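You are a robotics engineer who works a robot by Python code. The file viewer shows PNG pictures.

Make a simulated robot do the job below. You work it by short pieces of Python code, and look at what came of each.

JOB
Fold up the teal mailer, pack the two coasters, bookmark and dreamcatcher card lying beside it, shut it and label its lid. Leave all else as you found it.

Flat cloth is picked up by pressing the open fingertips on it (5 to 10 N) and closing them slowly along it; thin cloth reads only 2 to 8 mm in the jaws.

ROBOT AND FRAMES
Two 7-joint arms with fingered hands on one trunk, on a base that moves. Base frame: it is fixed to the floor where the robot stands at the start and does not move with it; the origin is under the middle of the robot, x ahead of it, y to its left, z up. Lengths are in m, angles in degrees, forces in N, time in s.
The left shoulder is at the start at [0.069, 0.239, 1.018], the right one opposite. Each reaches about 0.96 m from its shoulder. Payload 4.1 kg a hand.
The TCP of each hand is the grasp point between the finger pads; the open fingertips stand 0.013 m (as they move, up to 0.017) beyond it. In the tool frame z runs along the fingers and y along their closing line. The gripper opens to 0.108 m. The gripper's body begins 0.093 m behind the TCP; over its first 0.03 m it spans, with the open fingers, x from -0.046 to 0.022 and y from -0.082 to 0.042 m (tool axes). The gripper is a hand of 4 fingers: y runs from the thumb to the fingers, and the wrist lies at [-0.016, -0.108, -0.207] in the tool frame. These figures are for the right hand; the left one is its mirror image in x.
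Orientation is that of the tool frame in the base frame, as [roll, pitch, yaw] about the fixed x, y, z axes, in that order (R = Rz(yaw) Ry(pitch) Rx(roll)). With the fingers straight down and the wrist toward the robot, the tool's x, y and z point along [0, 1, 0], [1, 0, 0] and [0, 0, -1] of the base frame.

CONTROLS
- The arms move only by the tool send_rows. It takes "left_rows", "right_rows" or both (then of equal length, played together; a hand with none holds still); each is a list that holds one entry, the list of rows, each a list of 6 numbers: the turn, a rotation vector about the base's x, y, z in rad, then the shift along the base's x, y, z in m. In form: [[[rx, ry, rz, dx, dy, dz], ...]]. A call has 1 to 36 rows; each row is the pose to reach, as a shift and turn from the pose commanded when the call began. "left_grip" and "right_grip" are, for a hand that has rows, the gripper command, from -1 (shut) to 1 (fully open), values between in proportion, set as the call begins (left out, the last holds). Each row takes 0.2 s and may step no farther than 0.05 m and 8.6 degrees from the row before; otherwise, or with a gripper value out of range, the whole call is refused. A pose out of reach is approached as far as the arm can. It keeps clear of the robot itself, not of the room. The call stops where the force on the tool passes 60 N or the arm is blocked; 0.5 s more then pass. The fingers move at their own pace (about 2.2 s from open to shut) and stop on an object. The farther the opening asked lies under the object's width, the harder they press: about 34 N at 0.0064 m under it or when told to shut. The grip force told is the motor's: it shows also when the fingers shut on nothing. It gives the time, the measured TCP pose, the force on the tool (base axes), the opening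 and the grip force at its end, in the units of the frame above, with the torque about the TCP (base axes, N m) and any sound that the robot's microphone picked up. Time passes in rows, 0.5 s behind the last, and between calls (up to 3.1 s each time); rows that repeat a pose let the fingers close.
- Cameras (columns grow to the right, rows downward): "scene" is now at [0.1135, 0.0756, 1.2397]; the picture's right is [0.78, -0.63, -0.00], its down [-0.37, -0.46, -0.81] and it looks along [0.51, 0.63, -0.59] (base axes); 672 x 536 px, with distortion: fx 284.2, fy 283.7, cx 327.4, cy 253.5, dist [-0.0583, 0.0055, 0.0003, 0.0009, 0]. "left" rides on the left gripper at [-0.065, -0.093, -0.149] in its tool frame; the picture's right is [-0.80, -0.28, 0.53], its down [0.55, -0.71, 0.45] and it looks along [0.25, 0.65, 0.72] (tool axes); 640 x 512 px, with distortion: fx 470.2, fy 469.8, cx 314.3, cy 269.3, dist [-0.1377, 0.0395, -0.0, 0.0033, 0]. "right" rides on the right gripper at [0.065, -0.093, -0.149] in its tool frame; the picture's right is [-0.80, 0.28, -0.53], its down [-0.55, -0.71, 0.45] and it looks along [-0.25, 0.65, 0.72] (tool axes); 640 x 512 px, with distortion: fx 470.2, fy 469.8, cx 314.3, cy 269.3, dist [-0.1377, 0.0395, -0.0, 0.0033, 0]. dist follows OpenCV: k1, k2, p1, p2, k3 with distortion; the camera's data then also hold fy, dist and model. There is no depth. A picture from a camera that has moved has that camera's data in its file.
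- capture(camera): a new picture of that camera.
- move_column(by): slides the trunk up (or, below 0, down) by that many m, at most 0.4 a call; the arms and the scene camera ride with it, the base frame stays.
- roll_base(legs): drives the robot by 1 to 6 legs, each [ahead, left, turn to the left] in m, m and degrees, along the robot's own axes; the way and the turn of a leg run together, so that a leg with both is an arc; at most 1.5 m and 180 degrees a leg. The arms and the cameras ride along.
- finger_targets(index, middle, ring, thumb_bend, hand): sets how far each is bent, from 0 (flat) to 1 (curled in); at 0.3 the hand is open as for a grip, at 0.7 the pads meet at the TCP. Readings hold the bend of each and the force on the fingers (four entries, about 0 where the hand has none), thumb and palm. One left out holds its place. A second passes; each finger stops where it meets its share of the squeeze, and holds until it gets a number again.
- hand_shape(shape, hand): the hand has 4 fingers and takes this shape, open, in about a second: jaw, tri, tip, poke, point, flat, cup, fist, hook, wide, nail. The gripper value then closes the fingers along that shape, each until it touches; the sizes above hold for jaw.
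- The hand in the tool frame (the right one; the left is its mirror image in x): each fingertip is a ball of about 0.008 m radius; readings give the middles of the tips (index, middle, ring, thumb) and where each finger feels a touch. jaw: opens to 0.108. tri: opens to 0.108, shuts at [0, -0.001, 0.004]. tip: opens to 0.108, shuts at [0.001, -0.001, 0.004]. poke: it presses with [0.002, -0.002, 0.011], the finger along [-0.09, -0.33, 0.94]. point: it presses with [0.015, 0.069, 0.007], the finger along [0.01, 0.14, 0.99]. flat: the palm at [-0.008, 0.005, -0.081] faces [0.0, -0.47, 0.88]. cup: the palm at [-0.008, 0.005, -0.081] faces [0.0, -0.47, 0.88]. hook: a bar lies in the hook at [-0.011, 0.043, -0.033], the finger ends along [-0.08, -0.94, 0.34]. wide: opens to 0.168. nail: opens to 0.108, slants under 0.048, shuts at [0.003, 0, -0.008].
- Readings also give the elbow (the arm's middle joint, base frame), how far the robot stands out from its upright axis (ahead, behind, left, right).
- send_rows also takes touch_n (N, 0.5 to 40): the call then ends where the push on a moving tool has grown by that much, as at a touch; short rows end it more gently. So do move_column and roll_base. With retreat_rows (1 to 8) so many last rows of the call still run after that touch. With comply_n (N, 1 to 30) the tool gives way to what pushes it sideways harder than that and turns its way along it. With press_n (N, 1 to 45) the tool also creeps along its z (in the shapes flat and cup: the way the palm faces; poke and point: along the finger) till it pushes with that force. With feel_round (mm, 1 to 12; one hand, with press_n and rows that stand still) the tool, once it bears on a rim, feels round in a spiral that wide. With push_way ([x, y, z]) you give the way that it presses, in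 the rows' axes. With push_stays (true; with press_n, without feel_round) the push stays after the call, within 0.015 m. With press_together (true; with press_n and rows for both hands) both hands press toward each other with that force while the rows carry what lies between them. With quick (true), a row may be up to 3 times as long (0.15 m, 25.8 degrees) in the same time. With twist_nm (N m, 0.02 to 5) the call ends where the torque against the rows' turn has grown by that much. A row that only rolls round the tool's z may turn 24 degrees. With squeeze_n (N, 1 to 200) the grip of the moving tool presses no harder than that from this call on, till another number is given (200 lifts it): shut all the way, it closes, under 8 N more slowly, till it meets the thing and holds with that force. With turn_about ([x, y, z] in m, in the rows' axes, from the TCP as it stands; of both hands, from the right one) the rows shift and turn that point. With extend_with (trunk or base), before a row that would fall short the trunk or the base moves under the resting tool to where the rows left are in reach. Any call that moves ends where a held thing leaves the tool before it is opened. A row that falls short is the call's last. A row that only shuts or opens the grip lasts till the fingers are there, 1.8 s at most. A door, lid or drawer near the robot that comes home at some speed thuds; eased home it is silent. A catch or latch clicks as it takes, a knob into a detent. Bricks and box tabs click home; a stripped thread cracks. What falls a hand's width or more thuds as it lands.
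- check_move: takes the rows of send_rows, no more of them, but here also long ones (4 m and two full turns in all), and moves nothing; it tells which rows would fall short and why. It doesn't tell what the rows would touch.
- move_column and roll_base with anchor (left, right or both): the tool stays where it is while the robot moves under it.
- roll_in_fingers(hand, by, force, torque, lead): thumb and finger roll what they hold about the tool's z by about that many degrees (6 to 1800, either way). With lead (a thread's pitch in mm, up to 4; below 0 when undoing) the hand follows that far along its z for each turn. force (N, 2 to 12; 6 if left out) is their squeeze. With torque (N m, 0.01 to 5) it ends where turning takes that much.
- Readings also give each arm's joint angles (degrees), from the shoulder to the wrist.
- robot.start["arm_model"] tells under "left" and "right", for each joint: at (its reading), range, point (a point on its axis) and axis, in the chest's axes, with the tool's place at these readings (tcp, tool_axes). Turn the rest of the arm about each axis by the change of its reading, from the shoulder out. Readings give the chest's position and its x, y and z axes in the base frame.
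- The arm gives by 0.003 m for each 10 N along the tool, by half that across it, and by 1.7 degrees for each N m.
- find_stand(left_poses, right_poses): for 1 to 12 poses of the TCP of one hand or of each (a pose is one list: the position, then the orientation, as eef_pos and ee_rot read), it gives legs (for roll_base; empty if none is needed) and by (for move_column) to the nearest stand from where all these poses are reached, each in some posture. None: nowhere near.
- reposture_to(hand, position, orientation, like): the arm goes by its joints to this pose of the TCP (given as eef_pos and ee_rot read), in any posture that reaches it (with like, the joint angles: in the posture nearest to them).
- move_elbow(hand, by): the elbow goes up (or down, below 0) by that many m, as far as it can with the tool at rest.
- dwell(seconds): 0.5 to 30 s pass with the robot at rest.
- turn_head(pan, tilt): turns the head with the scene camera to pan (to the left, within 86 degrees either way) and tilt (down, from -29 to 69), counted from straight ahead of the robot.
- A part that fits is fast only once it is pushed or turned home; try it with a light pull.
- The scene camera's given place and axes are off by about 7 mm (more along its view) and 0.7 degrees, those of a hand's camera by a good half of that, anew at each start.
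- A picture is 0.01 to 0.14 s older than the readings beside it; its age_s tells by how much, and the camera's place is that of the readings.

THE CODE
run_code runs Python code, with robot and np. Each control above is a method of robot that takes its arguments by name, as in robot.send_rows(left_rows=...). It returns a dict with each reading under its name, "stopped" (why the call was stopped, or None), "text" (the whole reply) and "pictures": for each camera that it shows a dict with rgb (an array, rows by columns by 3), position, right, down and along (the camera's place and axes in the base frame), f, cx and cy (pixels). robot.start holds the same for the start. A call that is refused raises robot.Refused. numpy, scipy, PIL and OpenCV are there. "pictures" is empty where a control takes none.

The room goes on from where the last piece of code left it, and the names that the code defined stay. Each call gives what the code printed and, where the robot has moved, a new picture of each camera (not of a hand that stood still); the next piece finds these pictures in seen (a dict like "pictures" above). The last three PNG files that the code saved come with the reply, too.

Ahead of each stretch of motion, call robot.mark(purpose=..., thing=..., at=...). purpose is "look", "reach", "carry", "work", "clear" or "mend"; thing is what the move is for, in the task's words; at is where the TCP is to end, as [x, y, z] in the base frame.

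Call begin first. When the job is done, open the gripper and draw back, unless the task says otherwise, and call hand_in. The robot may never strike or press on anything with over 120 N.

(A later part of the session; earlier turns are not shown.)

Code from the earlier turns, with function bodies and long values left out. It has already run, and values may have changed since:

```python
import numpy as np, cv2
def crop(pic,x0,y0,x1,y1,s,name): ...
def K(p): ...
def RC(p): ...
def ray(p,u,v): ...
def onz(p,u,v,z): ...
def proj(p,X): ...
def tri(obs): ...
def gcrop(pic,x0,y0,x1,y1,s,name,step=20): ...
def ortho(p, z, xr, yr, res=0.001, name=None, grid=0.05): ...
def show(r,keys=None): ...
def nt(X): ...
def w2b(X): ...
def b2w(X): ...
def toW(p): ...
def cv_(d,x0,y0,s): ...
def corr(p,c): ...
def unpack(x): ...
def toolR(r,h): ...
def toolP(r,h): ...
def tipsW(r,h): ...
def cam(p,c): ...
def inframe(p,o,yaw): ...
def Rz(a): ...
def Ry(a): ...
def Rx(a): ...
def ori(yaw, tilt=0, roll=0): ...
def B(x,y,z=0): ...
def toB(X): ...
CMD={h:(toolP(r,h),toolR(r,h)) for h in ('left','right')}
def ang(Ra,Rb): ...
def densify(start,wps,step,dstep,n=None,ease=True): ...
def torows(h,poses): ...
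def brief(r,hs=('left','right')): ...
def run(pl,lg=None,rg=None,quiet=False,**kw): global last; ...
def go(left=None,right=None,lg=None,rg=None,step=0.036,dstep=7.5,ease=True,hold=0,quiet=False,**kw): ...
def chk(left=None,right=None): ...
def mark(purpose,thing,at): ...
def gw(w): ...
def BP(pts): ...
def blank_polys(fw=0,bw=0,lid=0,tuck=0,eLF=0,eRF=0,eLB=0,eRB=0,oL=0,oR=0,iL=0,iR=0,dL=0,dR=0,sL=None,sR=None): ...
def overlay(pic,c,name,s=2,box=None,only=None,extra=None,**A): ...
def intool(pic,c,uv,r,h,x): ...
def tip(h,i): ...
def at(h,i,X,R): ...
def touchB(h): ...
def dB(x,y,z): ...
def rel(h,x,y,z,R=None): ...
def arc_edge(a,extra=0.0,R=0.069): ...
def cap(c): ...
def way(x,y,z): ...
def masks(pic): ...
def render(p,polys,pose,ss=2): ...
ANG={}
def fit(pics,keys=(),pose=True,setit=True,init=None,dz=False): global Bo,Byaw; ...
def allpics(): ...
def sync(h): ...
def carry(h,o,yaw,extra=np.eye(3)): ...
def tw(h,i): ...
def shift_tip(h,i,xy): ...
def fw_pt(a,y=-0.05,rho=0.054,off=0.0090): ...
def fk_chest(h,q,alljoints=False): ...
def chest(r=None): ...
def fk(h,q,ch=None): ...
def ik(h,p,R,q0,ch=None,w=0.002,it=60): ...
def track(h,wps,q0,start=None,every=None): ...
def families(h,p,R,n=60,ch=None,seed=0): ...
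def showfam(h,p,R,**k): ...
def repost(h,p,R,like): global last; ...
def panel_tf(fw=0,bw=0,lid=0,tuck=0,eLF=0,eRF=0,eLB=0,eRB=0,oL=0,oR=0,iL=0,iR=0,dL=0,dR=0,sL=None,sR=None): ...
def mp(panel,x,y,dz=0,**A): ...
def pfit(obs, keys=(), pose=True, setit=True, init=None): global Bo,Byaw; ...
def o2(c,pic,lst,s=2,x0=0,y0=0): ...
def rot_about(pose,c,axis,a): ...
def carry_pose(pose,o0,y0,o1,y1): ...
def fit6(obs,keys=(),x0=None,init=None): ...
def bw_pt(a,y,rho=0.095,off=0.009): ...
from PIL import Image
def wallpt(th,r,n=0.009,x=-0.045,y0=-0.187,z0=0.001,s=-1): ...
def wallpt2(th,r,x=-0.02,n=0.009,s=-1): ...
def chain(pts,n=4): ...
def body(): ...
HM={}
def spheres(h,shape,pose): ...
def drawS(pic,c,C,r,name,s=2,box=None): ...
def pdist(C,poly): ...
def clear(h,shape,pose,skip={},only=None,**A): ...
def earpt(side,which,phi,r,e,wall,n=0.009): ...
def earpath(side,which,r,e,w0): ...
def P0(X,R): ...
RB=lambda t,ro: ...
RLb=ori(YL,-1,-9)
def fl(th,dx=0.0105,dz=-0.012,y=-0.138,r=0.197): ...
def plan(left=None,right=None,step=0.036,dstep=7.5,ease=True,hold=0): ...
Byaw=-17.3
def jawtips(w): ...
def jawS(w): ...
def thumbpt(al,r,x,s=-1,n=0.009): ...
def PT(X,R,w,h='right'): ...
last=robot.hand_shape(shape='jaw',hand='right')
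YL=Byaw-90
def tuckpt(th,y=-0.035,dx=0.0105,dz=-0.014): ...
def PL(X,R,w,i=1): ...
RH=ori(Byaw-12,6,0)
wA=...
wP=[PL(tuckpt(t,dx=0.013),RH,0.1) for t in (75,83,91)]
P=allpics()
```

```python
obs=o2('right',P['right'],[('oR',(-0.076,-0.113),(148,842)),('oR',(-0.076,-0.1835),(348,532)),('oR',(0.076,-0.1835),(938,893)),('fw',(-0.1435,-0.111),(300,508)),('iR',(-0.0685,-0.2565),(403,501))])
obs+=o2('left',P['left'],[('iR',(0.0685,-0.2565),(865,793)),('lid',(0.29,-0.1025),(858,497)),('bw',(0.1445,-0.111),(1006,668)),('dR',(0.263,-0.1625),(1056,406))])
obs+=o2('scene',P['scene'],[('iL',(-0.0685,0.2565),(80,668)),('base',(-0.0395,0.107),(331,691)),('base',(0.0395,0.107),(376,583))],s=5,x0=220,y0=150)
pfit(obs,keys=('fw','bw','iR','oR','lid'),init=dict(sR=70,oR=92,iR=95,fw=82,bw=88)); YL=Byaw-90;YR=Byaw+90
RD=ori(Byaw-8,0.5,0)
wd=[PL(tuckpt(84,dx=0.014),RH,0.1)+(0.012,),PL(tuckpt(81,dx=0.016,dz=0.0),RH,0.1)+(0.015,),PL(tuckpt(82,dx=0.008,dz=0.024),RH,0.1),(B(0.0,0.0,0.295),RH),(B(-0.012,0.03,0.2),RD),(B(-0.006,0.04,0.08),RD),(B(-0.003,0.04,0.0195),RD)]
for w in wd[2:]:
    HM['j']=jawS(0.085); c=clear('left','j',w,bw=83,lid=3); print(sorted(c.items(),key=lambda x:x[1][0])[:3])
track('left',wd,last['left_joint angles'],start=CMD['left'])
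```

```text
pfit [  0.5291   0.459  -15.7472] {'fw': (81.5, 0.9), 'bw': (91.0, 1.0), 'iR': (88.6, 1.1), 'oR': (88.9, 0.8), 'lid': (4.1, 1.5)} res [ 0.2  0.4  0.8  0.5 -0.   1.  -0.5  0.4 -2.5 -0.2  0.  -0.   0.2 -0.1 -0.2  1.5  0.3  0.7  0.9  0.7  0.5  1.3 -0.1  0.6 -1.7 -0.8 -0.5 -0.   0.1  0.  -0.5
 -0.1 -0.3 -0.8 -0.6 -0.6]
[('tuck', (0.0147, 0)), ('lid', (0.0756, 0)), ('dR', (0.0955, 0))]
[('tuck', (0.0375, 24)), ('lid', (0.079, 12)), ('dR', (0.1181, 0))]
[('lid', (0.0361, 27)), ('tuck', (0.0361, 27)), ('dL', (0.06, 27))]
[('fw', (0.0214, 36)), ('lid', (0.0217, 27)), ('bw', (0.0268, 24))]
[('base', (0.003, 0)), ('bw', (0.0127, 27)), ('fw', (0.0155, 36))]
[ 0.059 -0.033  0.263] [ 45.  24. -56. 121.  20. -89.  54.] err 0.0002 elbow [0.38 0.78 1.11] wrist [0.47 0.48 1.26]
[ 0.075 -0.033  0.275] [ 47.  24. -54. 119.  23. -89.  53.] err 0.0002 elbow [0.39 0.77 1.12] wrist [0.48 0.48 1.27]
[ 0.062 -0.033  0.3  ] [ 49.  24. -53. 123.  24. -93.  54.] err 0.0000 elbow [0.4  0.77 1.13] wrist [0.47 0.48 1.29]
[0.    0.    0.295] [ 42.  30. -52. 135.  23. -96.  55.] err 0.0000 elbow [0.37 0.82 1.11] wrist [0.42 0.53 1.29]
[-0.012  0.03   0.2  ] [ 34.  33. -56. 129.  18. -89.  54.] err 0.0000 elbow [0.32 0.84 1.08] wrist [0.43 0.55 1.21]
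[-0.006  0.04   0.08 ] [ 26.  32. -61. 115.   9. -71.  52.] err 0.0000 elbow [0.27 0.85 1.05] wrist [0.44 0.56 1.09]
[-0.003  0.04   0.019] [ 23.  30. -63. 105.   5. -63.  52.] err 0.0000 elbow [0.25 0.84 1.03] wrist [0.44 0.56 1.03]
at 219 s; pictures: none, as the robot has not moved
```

```python
wd[0]=PL(tuckpt(84,dx=0.014),RH,0.085)+(0.012,); wd[1]=PL(tuckpt(81,dx=0.016,dz=0.0),RH,0.085)+(0.015,); wd[2]=PL(tuckpt(82,dx=0.008,dz=0.026),RH,0.085)
mark('reach','teal mailer: hold the base down',wd[-1][0])
go(left=wd,lg=0.012,step=0.04,quiet=True)
mark('work','teal mailer: hold the base down',wd[-1][0])
go(left=[rel('left',0,0,0)],hold=3,press_n=20,push_stays=True,push_way=[0,0,-1],quiet=True)
brief(last); print(touchB('left'),touchB('right'),last['right_fingertips'])
P=allpics(); ANG.update(bw=82,lid=3)
overlay(P['right'],'right','/tmp/a.png',s=2,only=('fw','oR','iR','eFR','bw','eBR'),**ANG)
overlay(P['left'],'left','/tmp/b.png',s=2,**ANG)
overlay(P['scene'],'scene','/tmp/c.png',s=5,box=(220,150,460,350),**ANG)
```

```text
t 224.5 stopped: None
left B [-0.0054  0.0431  0.0148] F_B [-3.4  1.5 18.6] w 0.0832 gf 0.0 ff [1.7, 17.0, 0.1, 0.1, 0.0, 0.1] err [-0.2  0.4  4.5] 0.0
   tipsB [[0.0419, 0.0279, 0.0097], [0.0438, 0.0468, 0.0114], [0.049, 0.0636, 0.0145], [-0.0541, 0.0552, 0.0119]] q [22.6, 29.0, -62.1, 105.2, 5.3, -63.1, 51.3]
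right B [-0.0066 -0.1113  0.0654] F_B [ 1.6 -1.6 11.9] w 0.0323 gf 0.1 ff [0.2, 10.3, 0.0, 0.1, 0.0, 0.1] err [ 0.7 -1.  -3.8] 0.5
   tipsB [[-0.0153, -0.0948, 0.0797], [0.0015, -0.0931, 0.0797], [0.0206, -0.0965, 0.0828], [-0.0057, -0.1244, 0.0446]] q [19.0, 46.6, -66.2, 86.8, -1.0, 38.5, 35.2]
  * left_mean force [-2.43, 1.76, 15.13]
  * left_still pressing with 20
  * left_touch [[-0.0141, 0.0543, 0.0109], [0.013, 0.0483, 0.0117], None, None]
  * right_mean force [1.43, -1.84, 10.91]
  * right_still pressing with 11
  * right_touch [None, [-0.0062, 0.0205, 0.0121], None, None]
  * left joints allow a turn about the tool's z of [230.0, -90.0]
  * stops so far 1, the hardest at 64 N
[[0.0465, 0.0219, 0.0038], [0.0442, 0.0495, 0.0029], None, None] [None, [-0.0007, -0.0888, 0.0733], None, None] [[0.0084, 0.0217, 0.0035], [-0.0084, 0.0226, 0.0047], [-0.0275, 0.0226, 0.0], [-0.0007, -0.0244, 0.0033]]
at 224 s; pictures: scene, left, a.png, b.png, c.png
```

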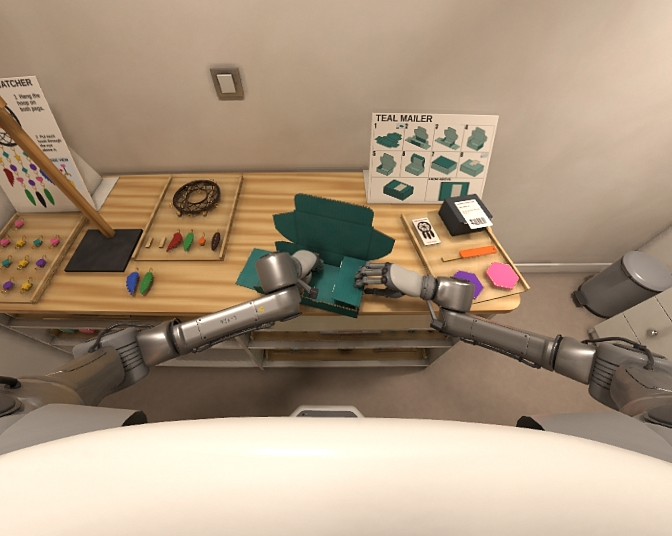

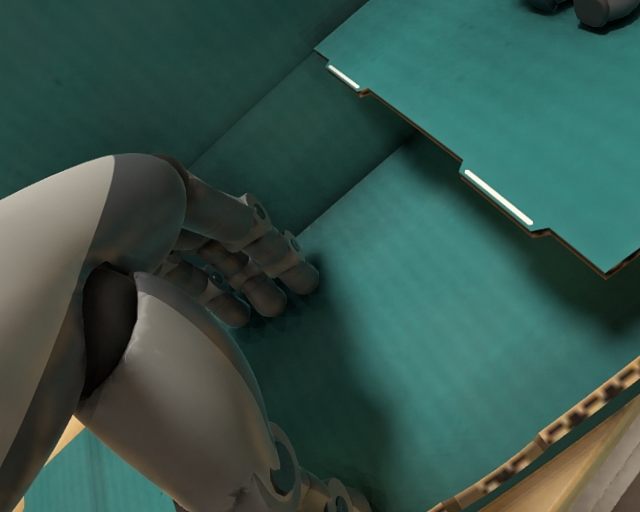

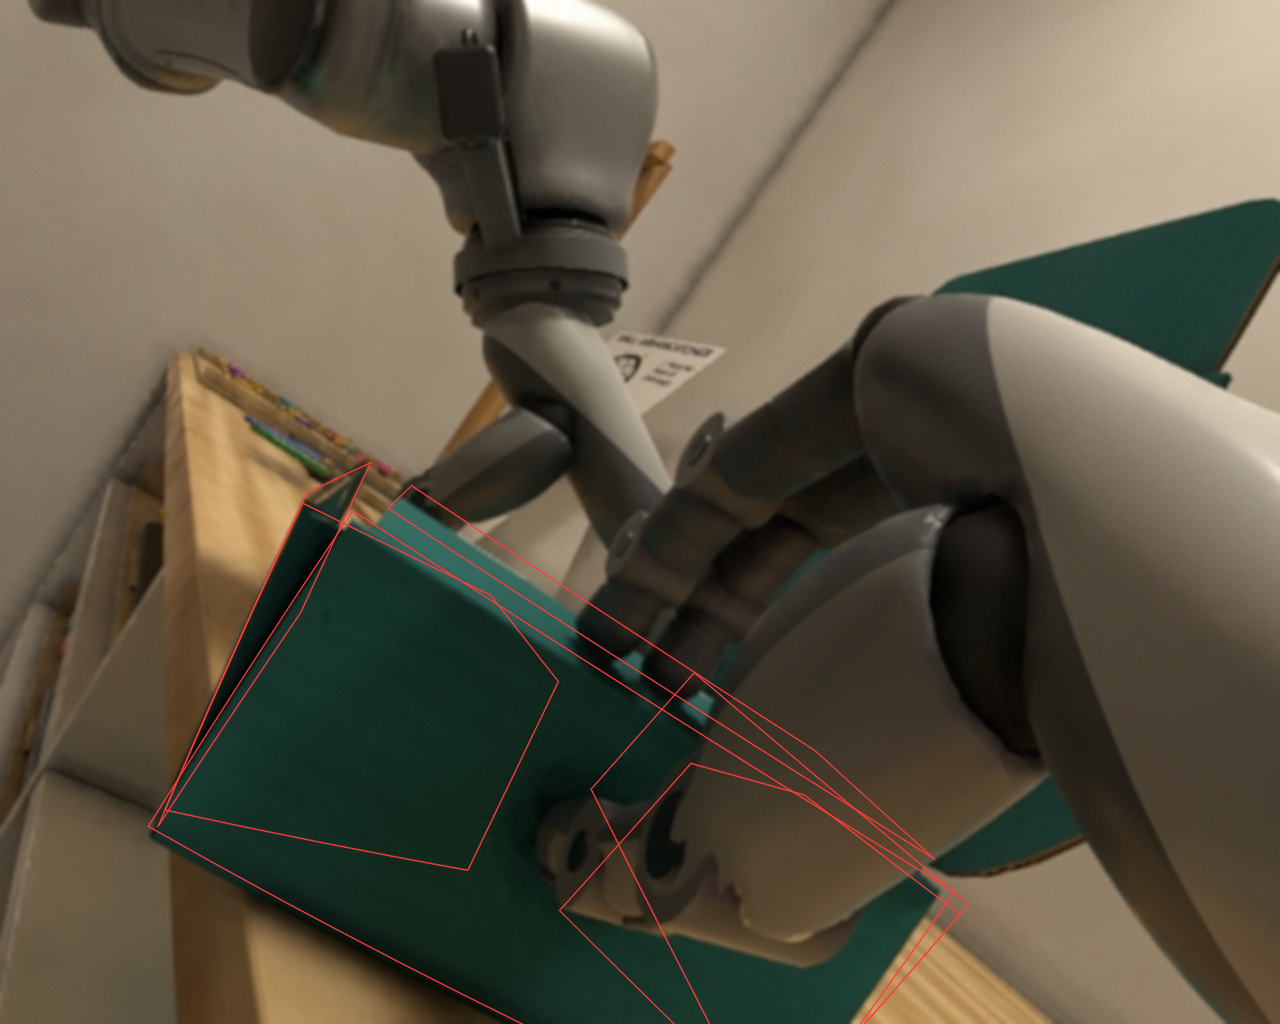

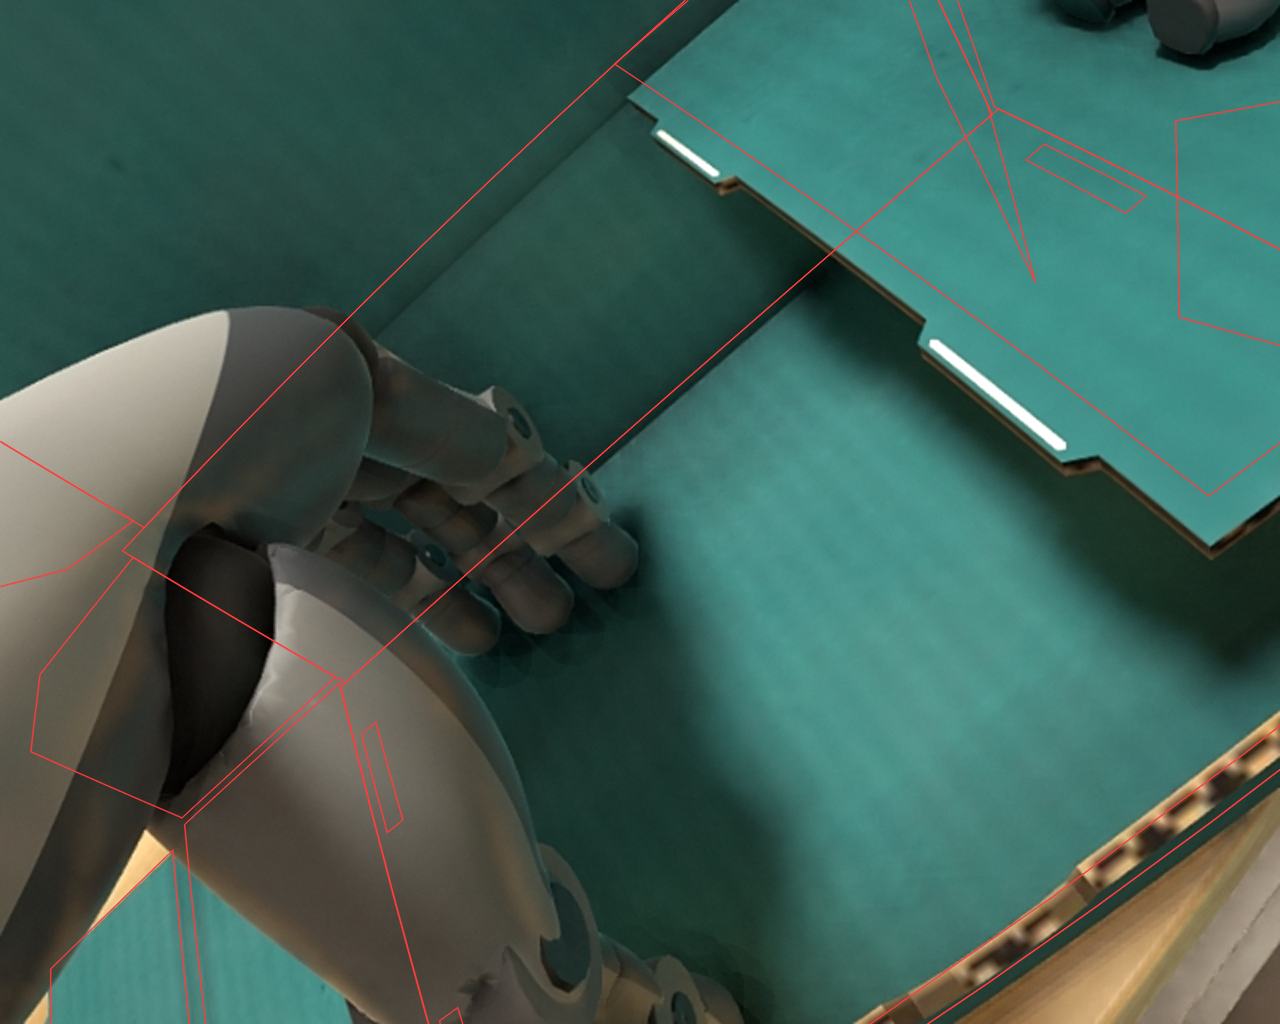

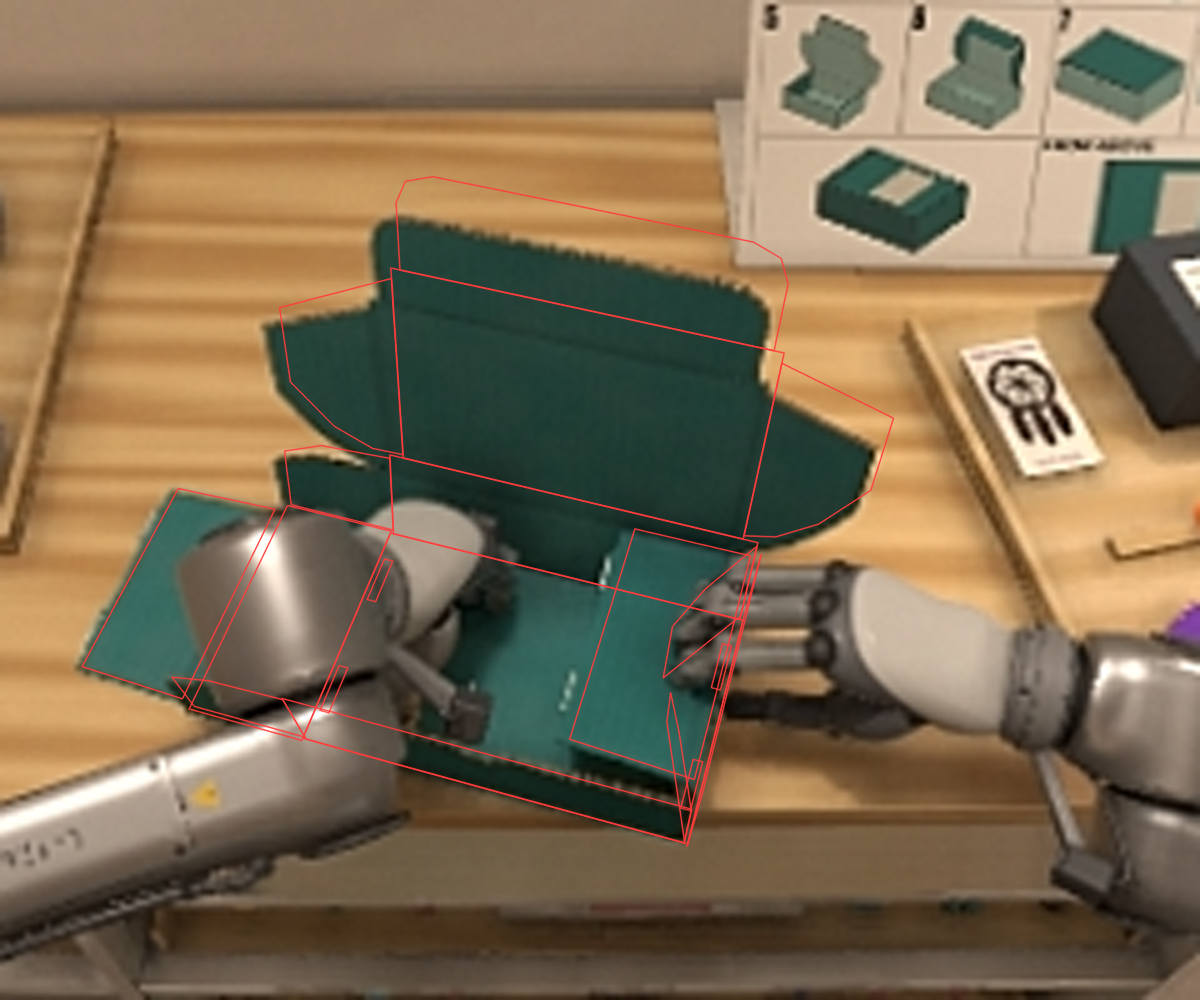

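```python
sync('right'); sync('left')
wps=[PT(B(-0.006,-0.1213,z),ori(YR,t,0),0.03) for t,z in [(36,0.043),(23,0.040),(11,0.036),(2,0.031)]]
track('right',wps,last['right_joint angles'],start=CMD['right'])
mark('work','teal mailer: roll the right inner wall over',wps[-1][0])
go(right=wps,step=0.008,dstep=4,quiet=True); brief(last); print(touchB('right'),last['right_fingertips'])
P=allpics(); ANG.update(bw=88,lid=3,iR=152,sR=90,oR=90,eRF=92,eRB=92,fw=85)
overlay(P['right'],'right','/tmp/a.png',s=2,only=('fw','oR','iR','eFR','bw','eBR'),**ANG)
overlay(P['left'],'left','/tmp/b.png',s=2,**ANG)
overlay(P['scene'],'scene','/tmp/c.png',s=5,box=(220,150,460,350),**ANG)
```

```text
[-0.007 -0.106  0.061] [ 26.  51. -73.  94.  -6.  21.  44.] err 0.0000 elbow [ 0.24 -0.06  1.11] wrist [0.45 0.15 0.97]
[-0.007 -0.102  0.054] [ 38.  53. -87.  99.  -8.   8.  54.] err 0.0000 elbow [ 0.29 -0.06  1.16] wrist [0.46 0.18 1.  ]
[-0.007 -0.099  0.046] [  54.   52. -104.  102.   -6.   -3.   63.] err 0.0000 elbow [ 0.36 -0.04  1.21] wrist [0.47 0.22 1.03]
[-0.007 -0.098  0.037] [  66.   47. -117.  103.   -1.   -9.   68.] err 0.0000 elbow [0.4  0.   1.26] wrist [0.48 0.25 1.04]
t 227.4 stopped: stopped in row 13 (right hand): the force on the tool passed its limit at 60 N (the readings are from after the stop); the commanded pose is now the measured one
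left B [-0.0034  0.0456  0.016 ] F_B [-0.3  1.2  5.2] w 0.0899 gf 0.0 ff [0.0, 4.3, 0.0, 0.0, 0.0, 0.0] err [2.4 2.2 5.7] 1.2
   tipsB [[0.0459, 0.0298, 0.0118], [0.0572, 0.0464, 0.0117], [0.0509, 0.0665, 0.0169], [-0.0538, 0.0577, 0.0123]] q [22.0, 28.9, -61.9, 105.5, 3.4, -63.1, 51.8]
right B [-0.0041 -0.0968  0.0749] F_B [-2.1 -5.6 11.7] w 0.025 gf 0.1 ff [0.0, 11.1, 0.0, 0.1, 2.4, 0.0] err [-0.7 -1.2  3.6] 0.0
   tipsB [[-0.0134, -0.0733, 0.0758], [0.0045, -0.0698, 0.0737], [0.0234, -0.0748, 0.0804], [-0.002, -0.1194, 0.0665]] q [54.0, 55.0, -101.4, 106.3, -5.8, -2.5, 62.0]
  * left_touch [None, [0.0116, 0.0632, 0.0138], None, None]
  * right_touch [None, [-0.0087, 0.0271, 0.0169], None, [-0.002, -0.0182, 0.005]]
  * right joints allow a turn about the tool's z of [130.0, -280.0]
  * stops so far 2, the hardest at 64 N
  * stopped in row 13 (right hand) the force on the tool passed its limit at 60 N (the readings are from after the stop); the commanded pose is now the measured one
[None, [0.0046, -0.0664, 0.065], None, [-0.0021, -0.1133, 0.0657]] [[0.0093, 0.023, 0.0047], [-0.0086, 0.0259, 0.0076], [-0.0275, 0.0226, 0.0], [-0.0021, -0.024, 0.0028]]
at 227 s; hardest force stop 60 N; pictures: scene, right, left, a.png, b.png, c.png
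```

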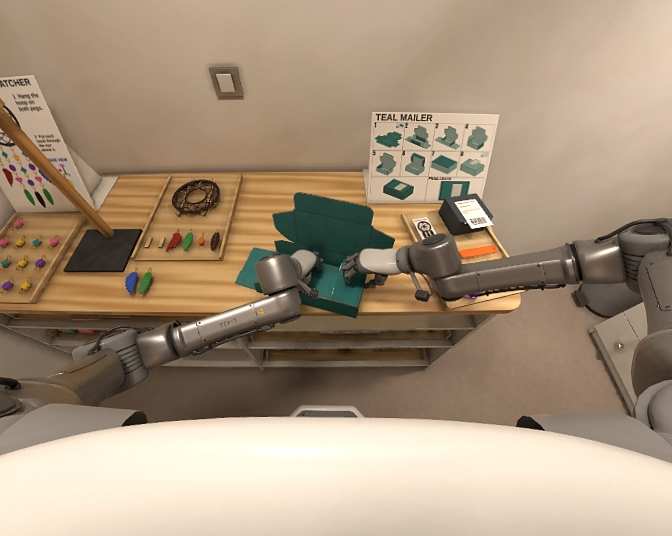

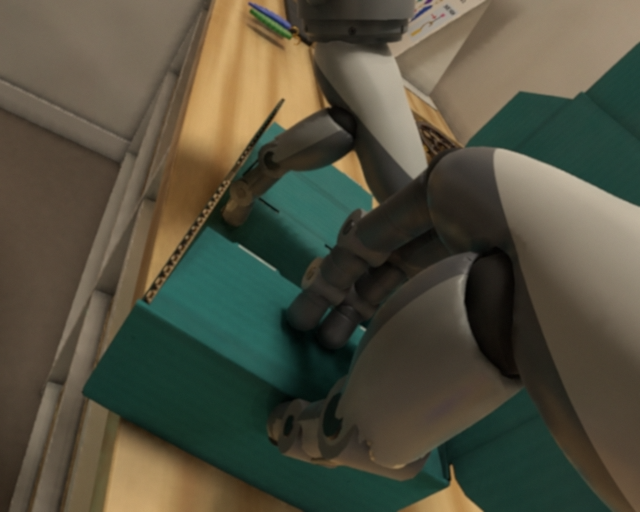

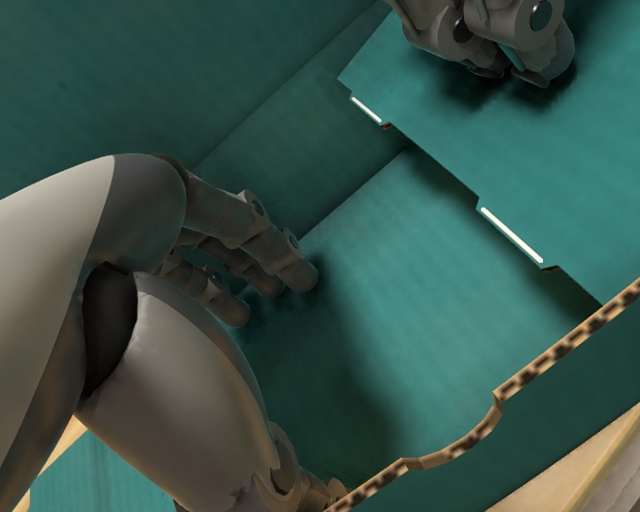

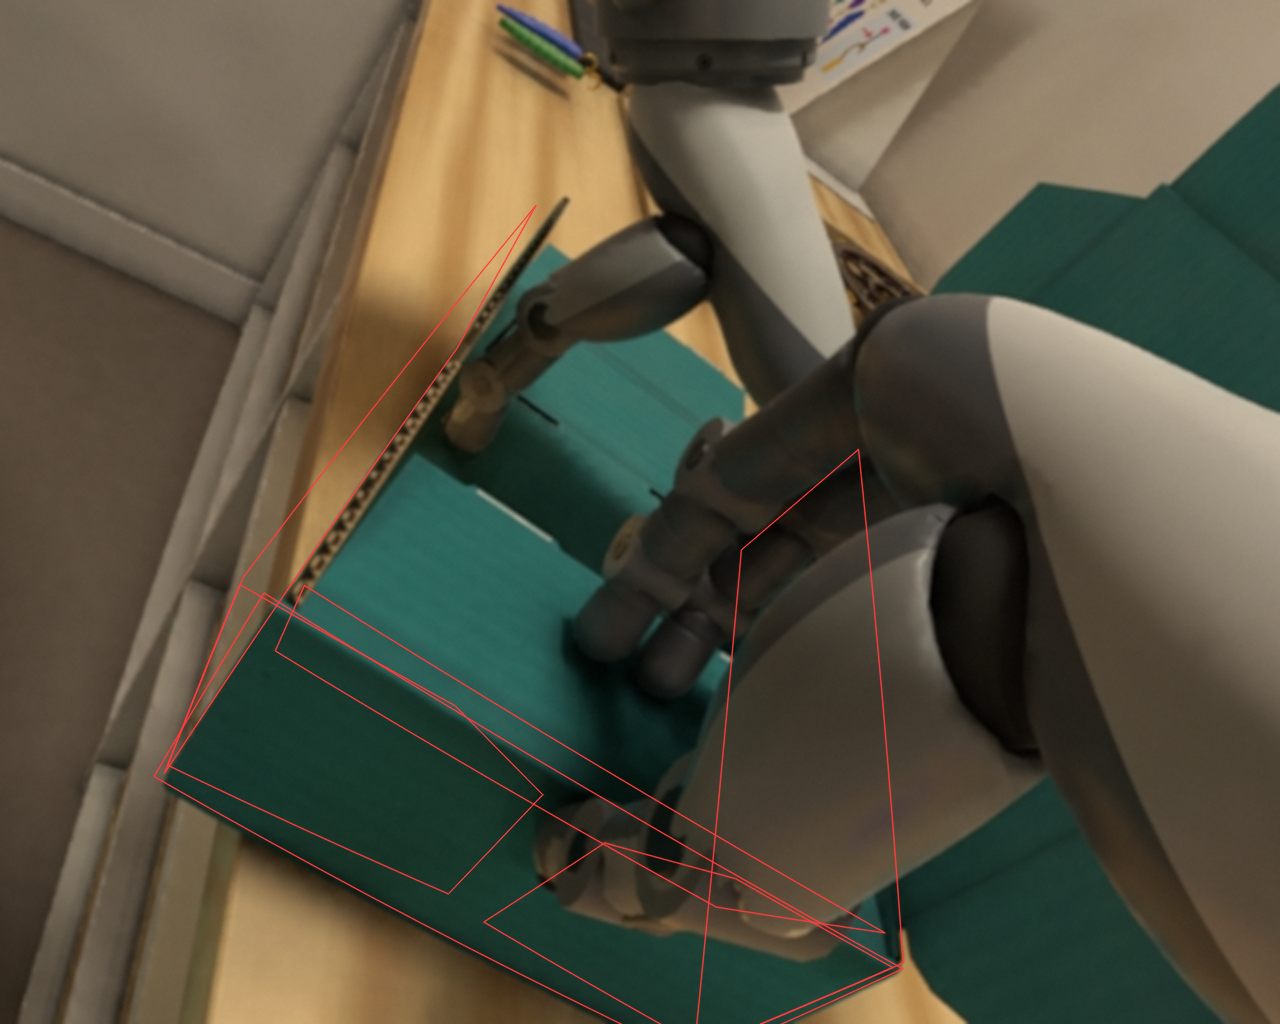

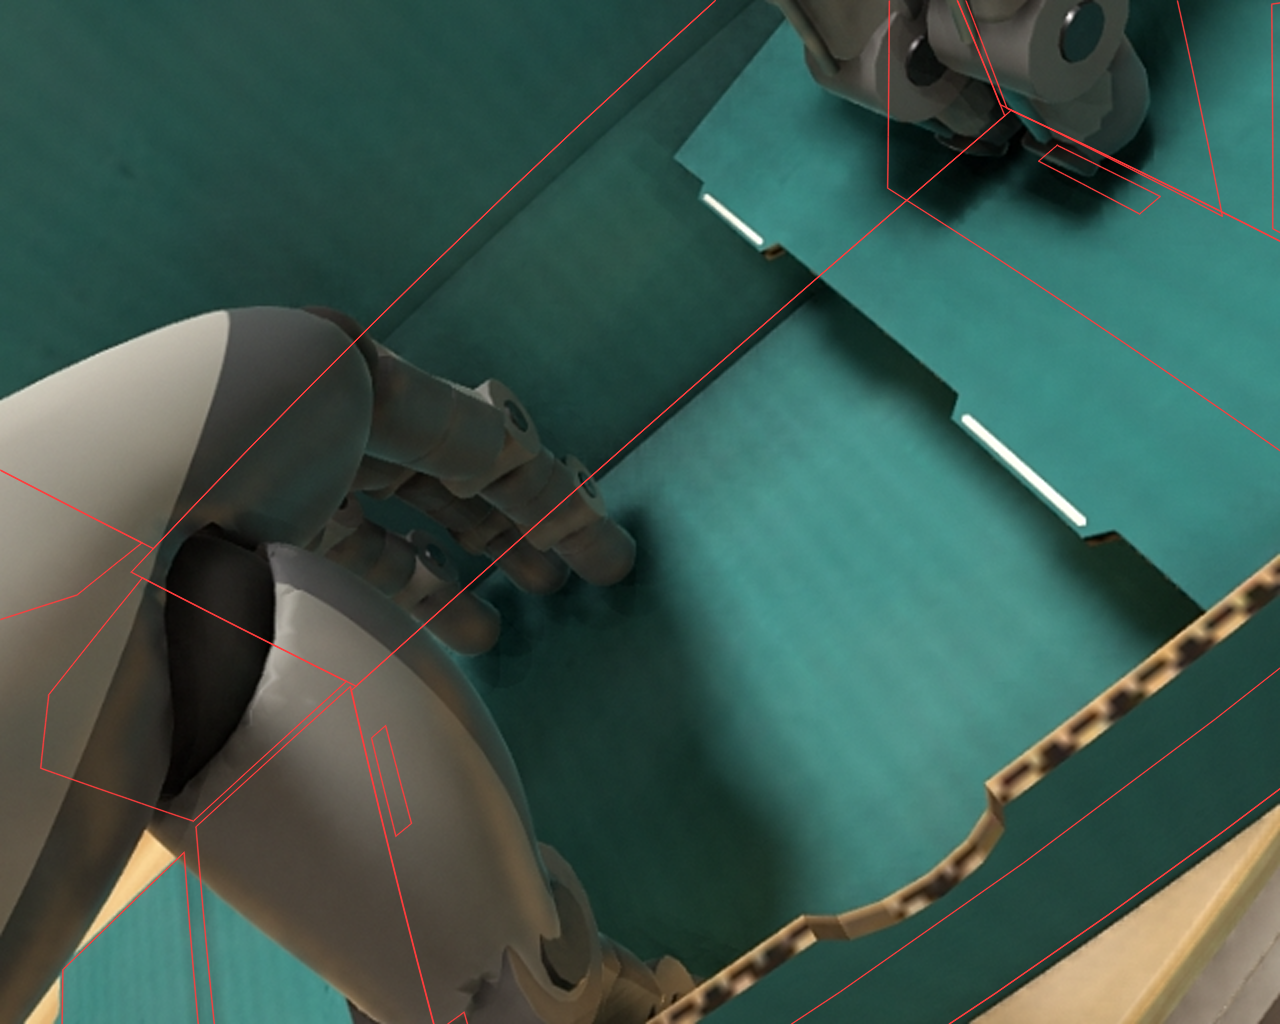

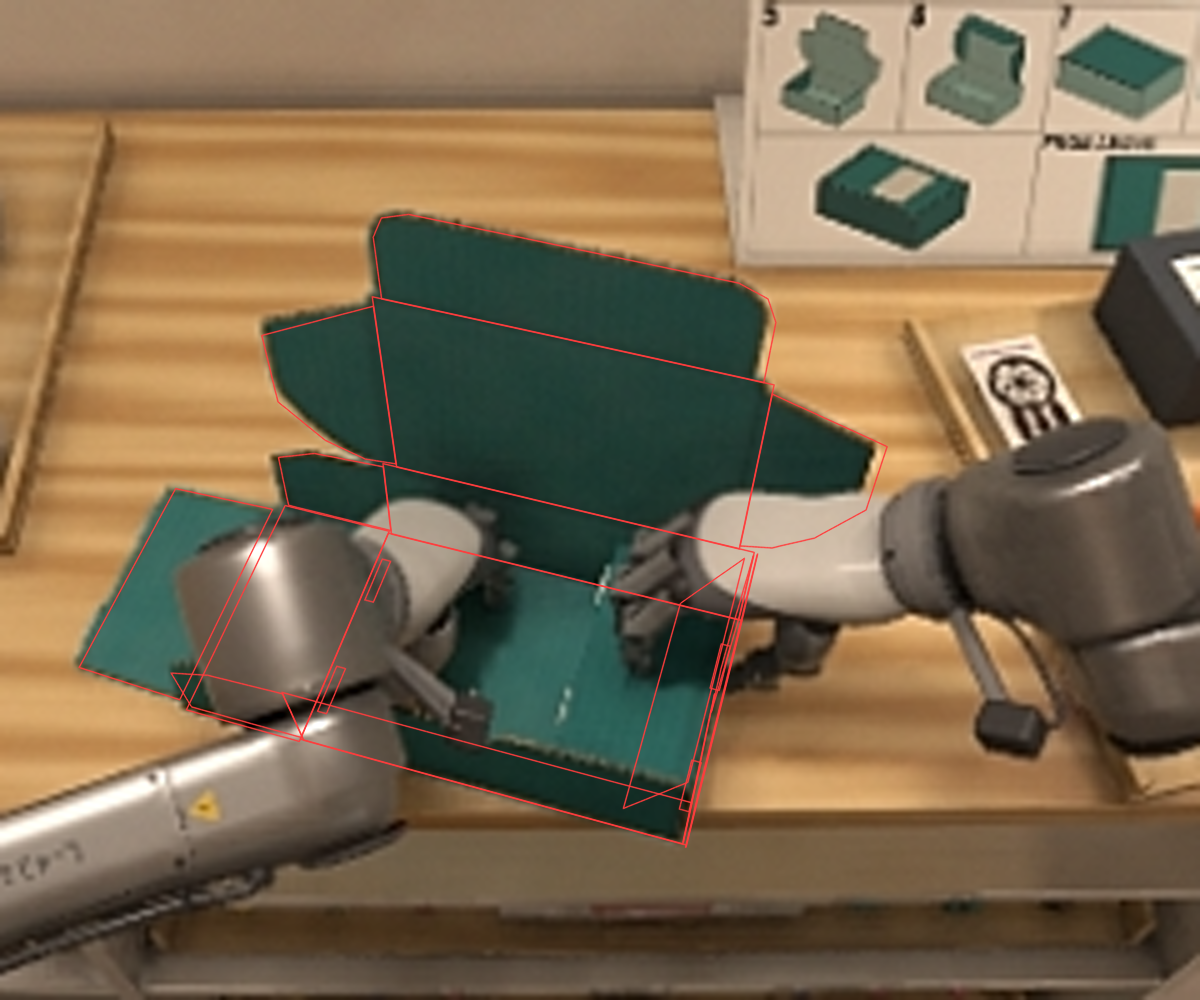

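```python
obs=o2('right',P['right'],[('oR',(-0.076,-0.113),(166,784)),('oR',(-0.076,-0.1835),(277,606)),('iR',(-0.0685,-0.2565),(414,455)),('eFL',(-0.126,0.18),(566,200)),('fw',(-0.1435,-0.111),(297,598))])
obs+=o2('left',P['left'],[('iR',(0.0685,-0.2565),(676,157)),('iR',(-0.055,-0.2565),(1114,532)),('fw',((-0.1435,-0.1),(-0.1435,0)),(1270,572)),('fw',((-0.1435,-0.1),(-0.1435,0.1)),(700,1000)),('base',((0.0735,-0.1),(0.0735,0.1)),(810,298)),('base',((0.0735,-0.1),(0.0735,0.1)),(615,472))])
obs+=o2('scene',P['scene'],[('iL',(-0.0685,0.2565),(80,666)),('lid',(0.29,-0.1025),(766,385)),('dL',(0.263,0.1625),(262,322))],s=5,x0=220,y0=150)
pfit(obs,keys=('fw','bw','iR','oR','dL'),init=dict(sR=80,oR=92,iR=100,fw=92,bw=88)); YL=Byaw-90;YR=Byaw+90
print(touchB('right'),toB(tipsW(last,'right')))
im=P['right']['rgb'][250:420,60:260].astype(float); Image.fromarray(cv2.resize(np.clip(255*(im/255)**0.55,0,255).astype(np.uint8),None,fx=6,fy=6,interpolation=cv2.INTER_CUBIC)).save('/tmp/a.png')
overlay(P['left'],'left','/tmp/b.png',s=2,**dict(ANG,eRF=118,eRB=118))
```

```text
pfit [  0.5302   0.46   -15.3817] {'fw': (90.9, 0.6), 'bw': (88.7, 0.6), 'iR': (103.2, 0.9), 'oR': (90.6, 0.7), 'dL': (6.9, 2.9)} res [ 1.3  1.2  0.8  2.2  0.8  1.1 -1.6  1.   0.6 -0.5  0.5  1.1 -0.8  1.2  0.8 -0.2 -1.6  0.8 -1.2 -0.3 -0.4  1.2  1.   2.7  3.1  0.9  0.7  0.7 -0.7  0.2 -0.7
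  0.4 -0.2  0.3]
[None, [0.0035, -0.0678, 0.065], None, [-0.0035, -0.1146, 0.0657]] [[-0.0146 -0.0746  0.0758]
 [ 0.0033 -0.0712  0.0737]
 [ 0.0222 -0.0763  0.0804]
 [-0.0034 -0.1207  0.0665]]
at 227 s; pictures: a.png, b.png
```

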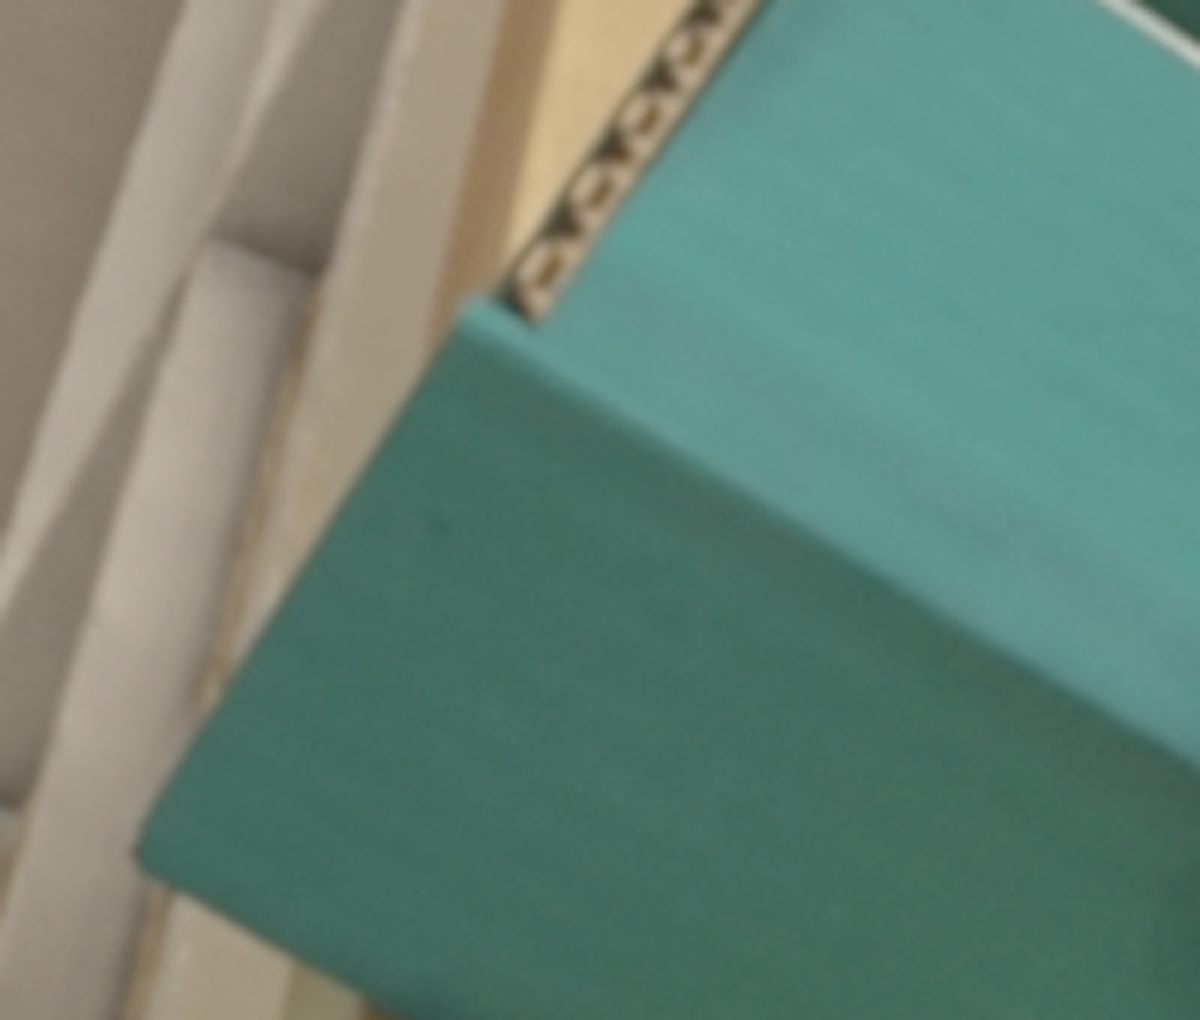

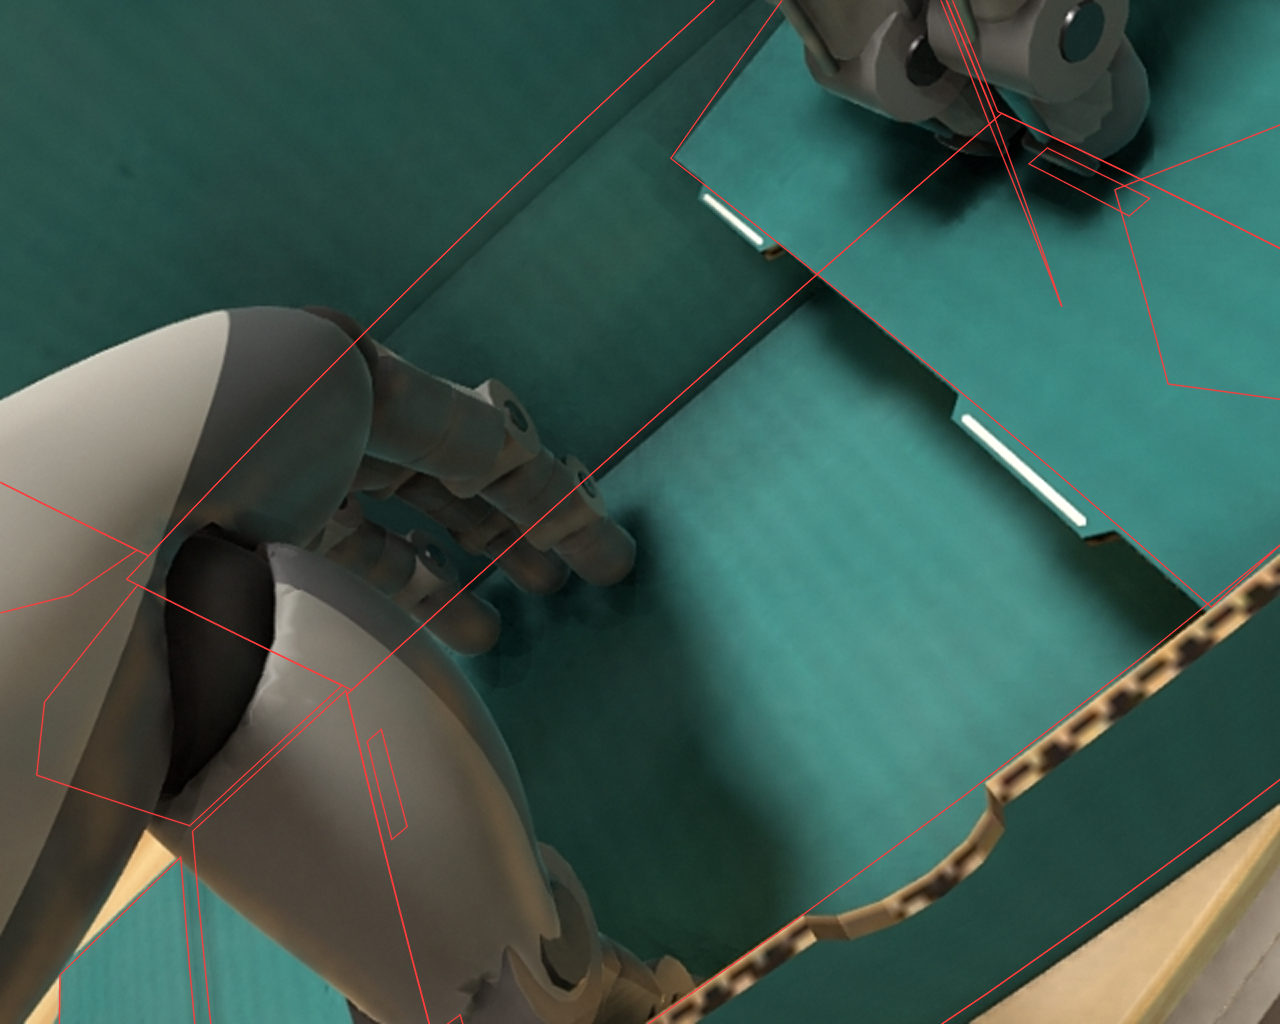

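```python
sync('left'); sync('right')
mark('mend','teal mailer: hold the base down',CMD['left'][0])
go(left=[rel('left',0,0,0)],hold=3,press_n=18,push_stays=True,push_way=[0,0,-1],quiet=True); brief(last,('left',))
sync('right')
wp=PT(B(-0.003,-0.1195,0.063),ori(YR,26,0),0.03); print(toB(wp[0]+wp[1]@np.array([-0.009,0.023,0.005])))
mark('mend','teal mailer: let the right ears spring back',wp[0])
go(right=[wp],step=0.004,dstep=4,ease=False,hold=2,quiet=True); brief(last); print(touchB('right'),last['right_fingertips'])
P=allpics()
overlay(P['right'],'right','/tmp/a.png',s=2,only=('fw','oR','iR','eFR','bw','eBR'),**dict(ANG,iR=88))
overlay(P['left'],'left','/tmp/b.png',s=2,**dict(ANG,iR=88))
```

```text
t 228.7 stopped: None
left B [-0.001   0.0424  0.0148] F_B [ 3.4 -0.3 18.5] w 0.0561 gf 0.0 ff [4.4, 3.7, 0.1, 0.0, 10.0, 0.0] err [0.1 0.  4.6] 0.0
   tipsB [[0.034, 0.0294, 0.0102], [0.0457, 0.0458, 0.0119], [0.0496, 0.0639, 0.0157], [-0.0239, 0.0468, 0.0125]] q [22.1, 28.8, -61.8, 104.9, 4.0, -62.1, 51.5]
  * left_mean force [1.0, 0.24, 15.32]
  * left_still pressing with 18
  * left_touch [[-0.0123, 0.0401, 0.0132], [0.0122, 0.046, 0.0134], None, [-0.003, -0.0246, 0.0122]]
  * right_mean force [0.34, -2.04, 6.24]
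  * right_touch [None, [-0.0088, 0.0223, 0.0117], None, [-0.0023, -0.0179, 0.0048]]
  * left joints allow a turn about the tool's z of [230.0, -80.0]
  * stops so far 2, the hardest at 64 N
[ 0.0048 -0.078   0.0839]
t 230.5 stopped: None
left B [-0.0057  0.0427  0.0146] F_B [-5.7  1.4 19.8] w 0.0851 gf 0.1 ff [0.0, 12.5, 0.1, 0.0, 6.2, 0.1] err [-4.3  1.6  4.4] 0.4
   tipsB [[0.0422, 0.0282, 0.011], [0.0525, 0.0453, 0.011], [0.047, 0.0639, 0.0153], [-0.054, 0.0539, 0.0114]] q [21.7, 28.9, -61.9, 105.2, 3.2, -62.4, 51.6]
right B [-0.0052 -0.1006  0.0774] F_B [-0.1 -3.2  0.8] w 0.0292 gf 0.1 ff [0.0, 0.2, 0.0, 0.1, 1.9, 0.0] err [-0.8  0.5 -0.9] 0.4
   tipsB [[-0.0142, -0.0771, 0.0841], [0.0048, -0.0784, 0.0835], [0.0224, -0.0803, 0.0871], [-0.0044, -0.1194, 0.0657]] q [37.6, 55.2, -84.3, 101.8, -7.8, 9.5, 53.8]
  * left_mean force [-8.45, 0.35, 20.71]
  * left_still pressing with 18
  * left_touch [None, [0.0118, 0.0592, 0.013], None, [0.0021, -0.0544, 0.0108]]
  * right_mean force [0.62, -2.09, 0.34]
  * right_touch [None, None, None, [-0.0012, -0.0152, 0.006]]
  * right joints allow a turn about the tool's z of [160.0, -260.0]
  * stops so far 2, the hardest at 64 N
[None, None, None, [-0.004, -0.1117, 0.0654]] [[0.0091, 0.0241, 0.0042], [-0.0099, 0.0227, 0.0041], [-0.0275, 0.0226, 0.0], [-0.0008, -0.022, 0.0024]]
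at 230 s; pictures: scene, right, left, a.png, b.png
```

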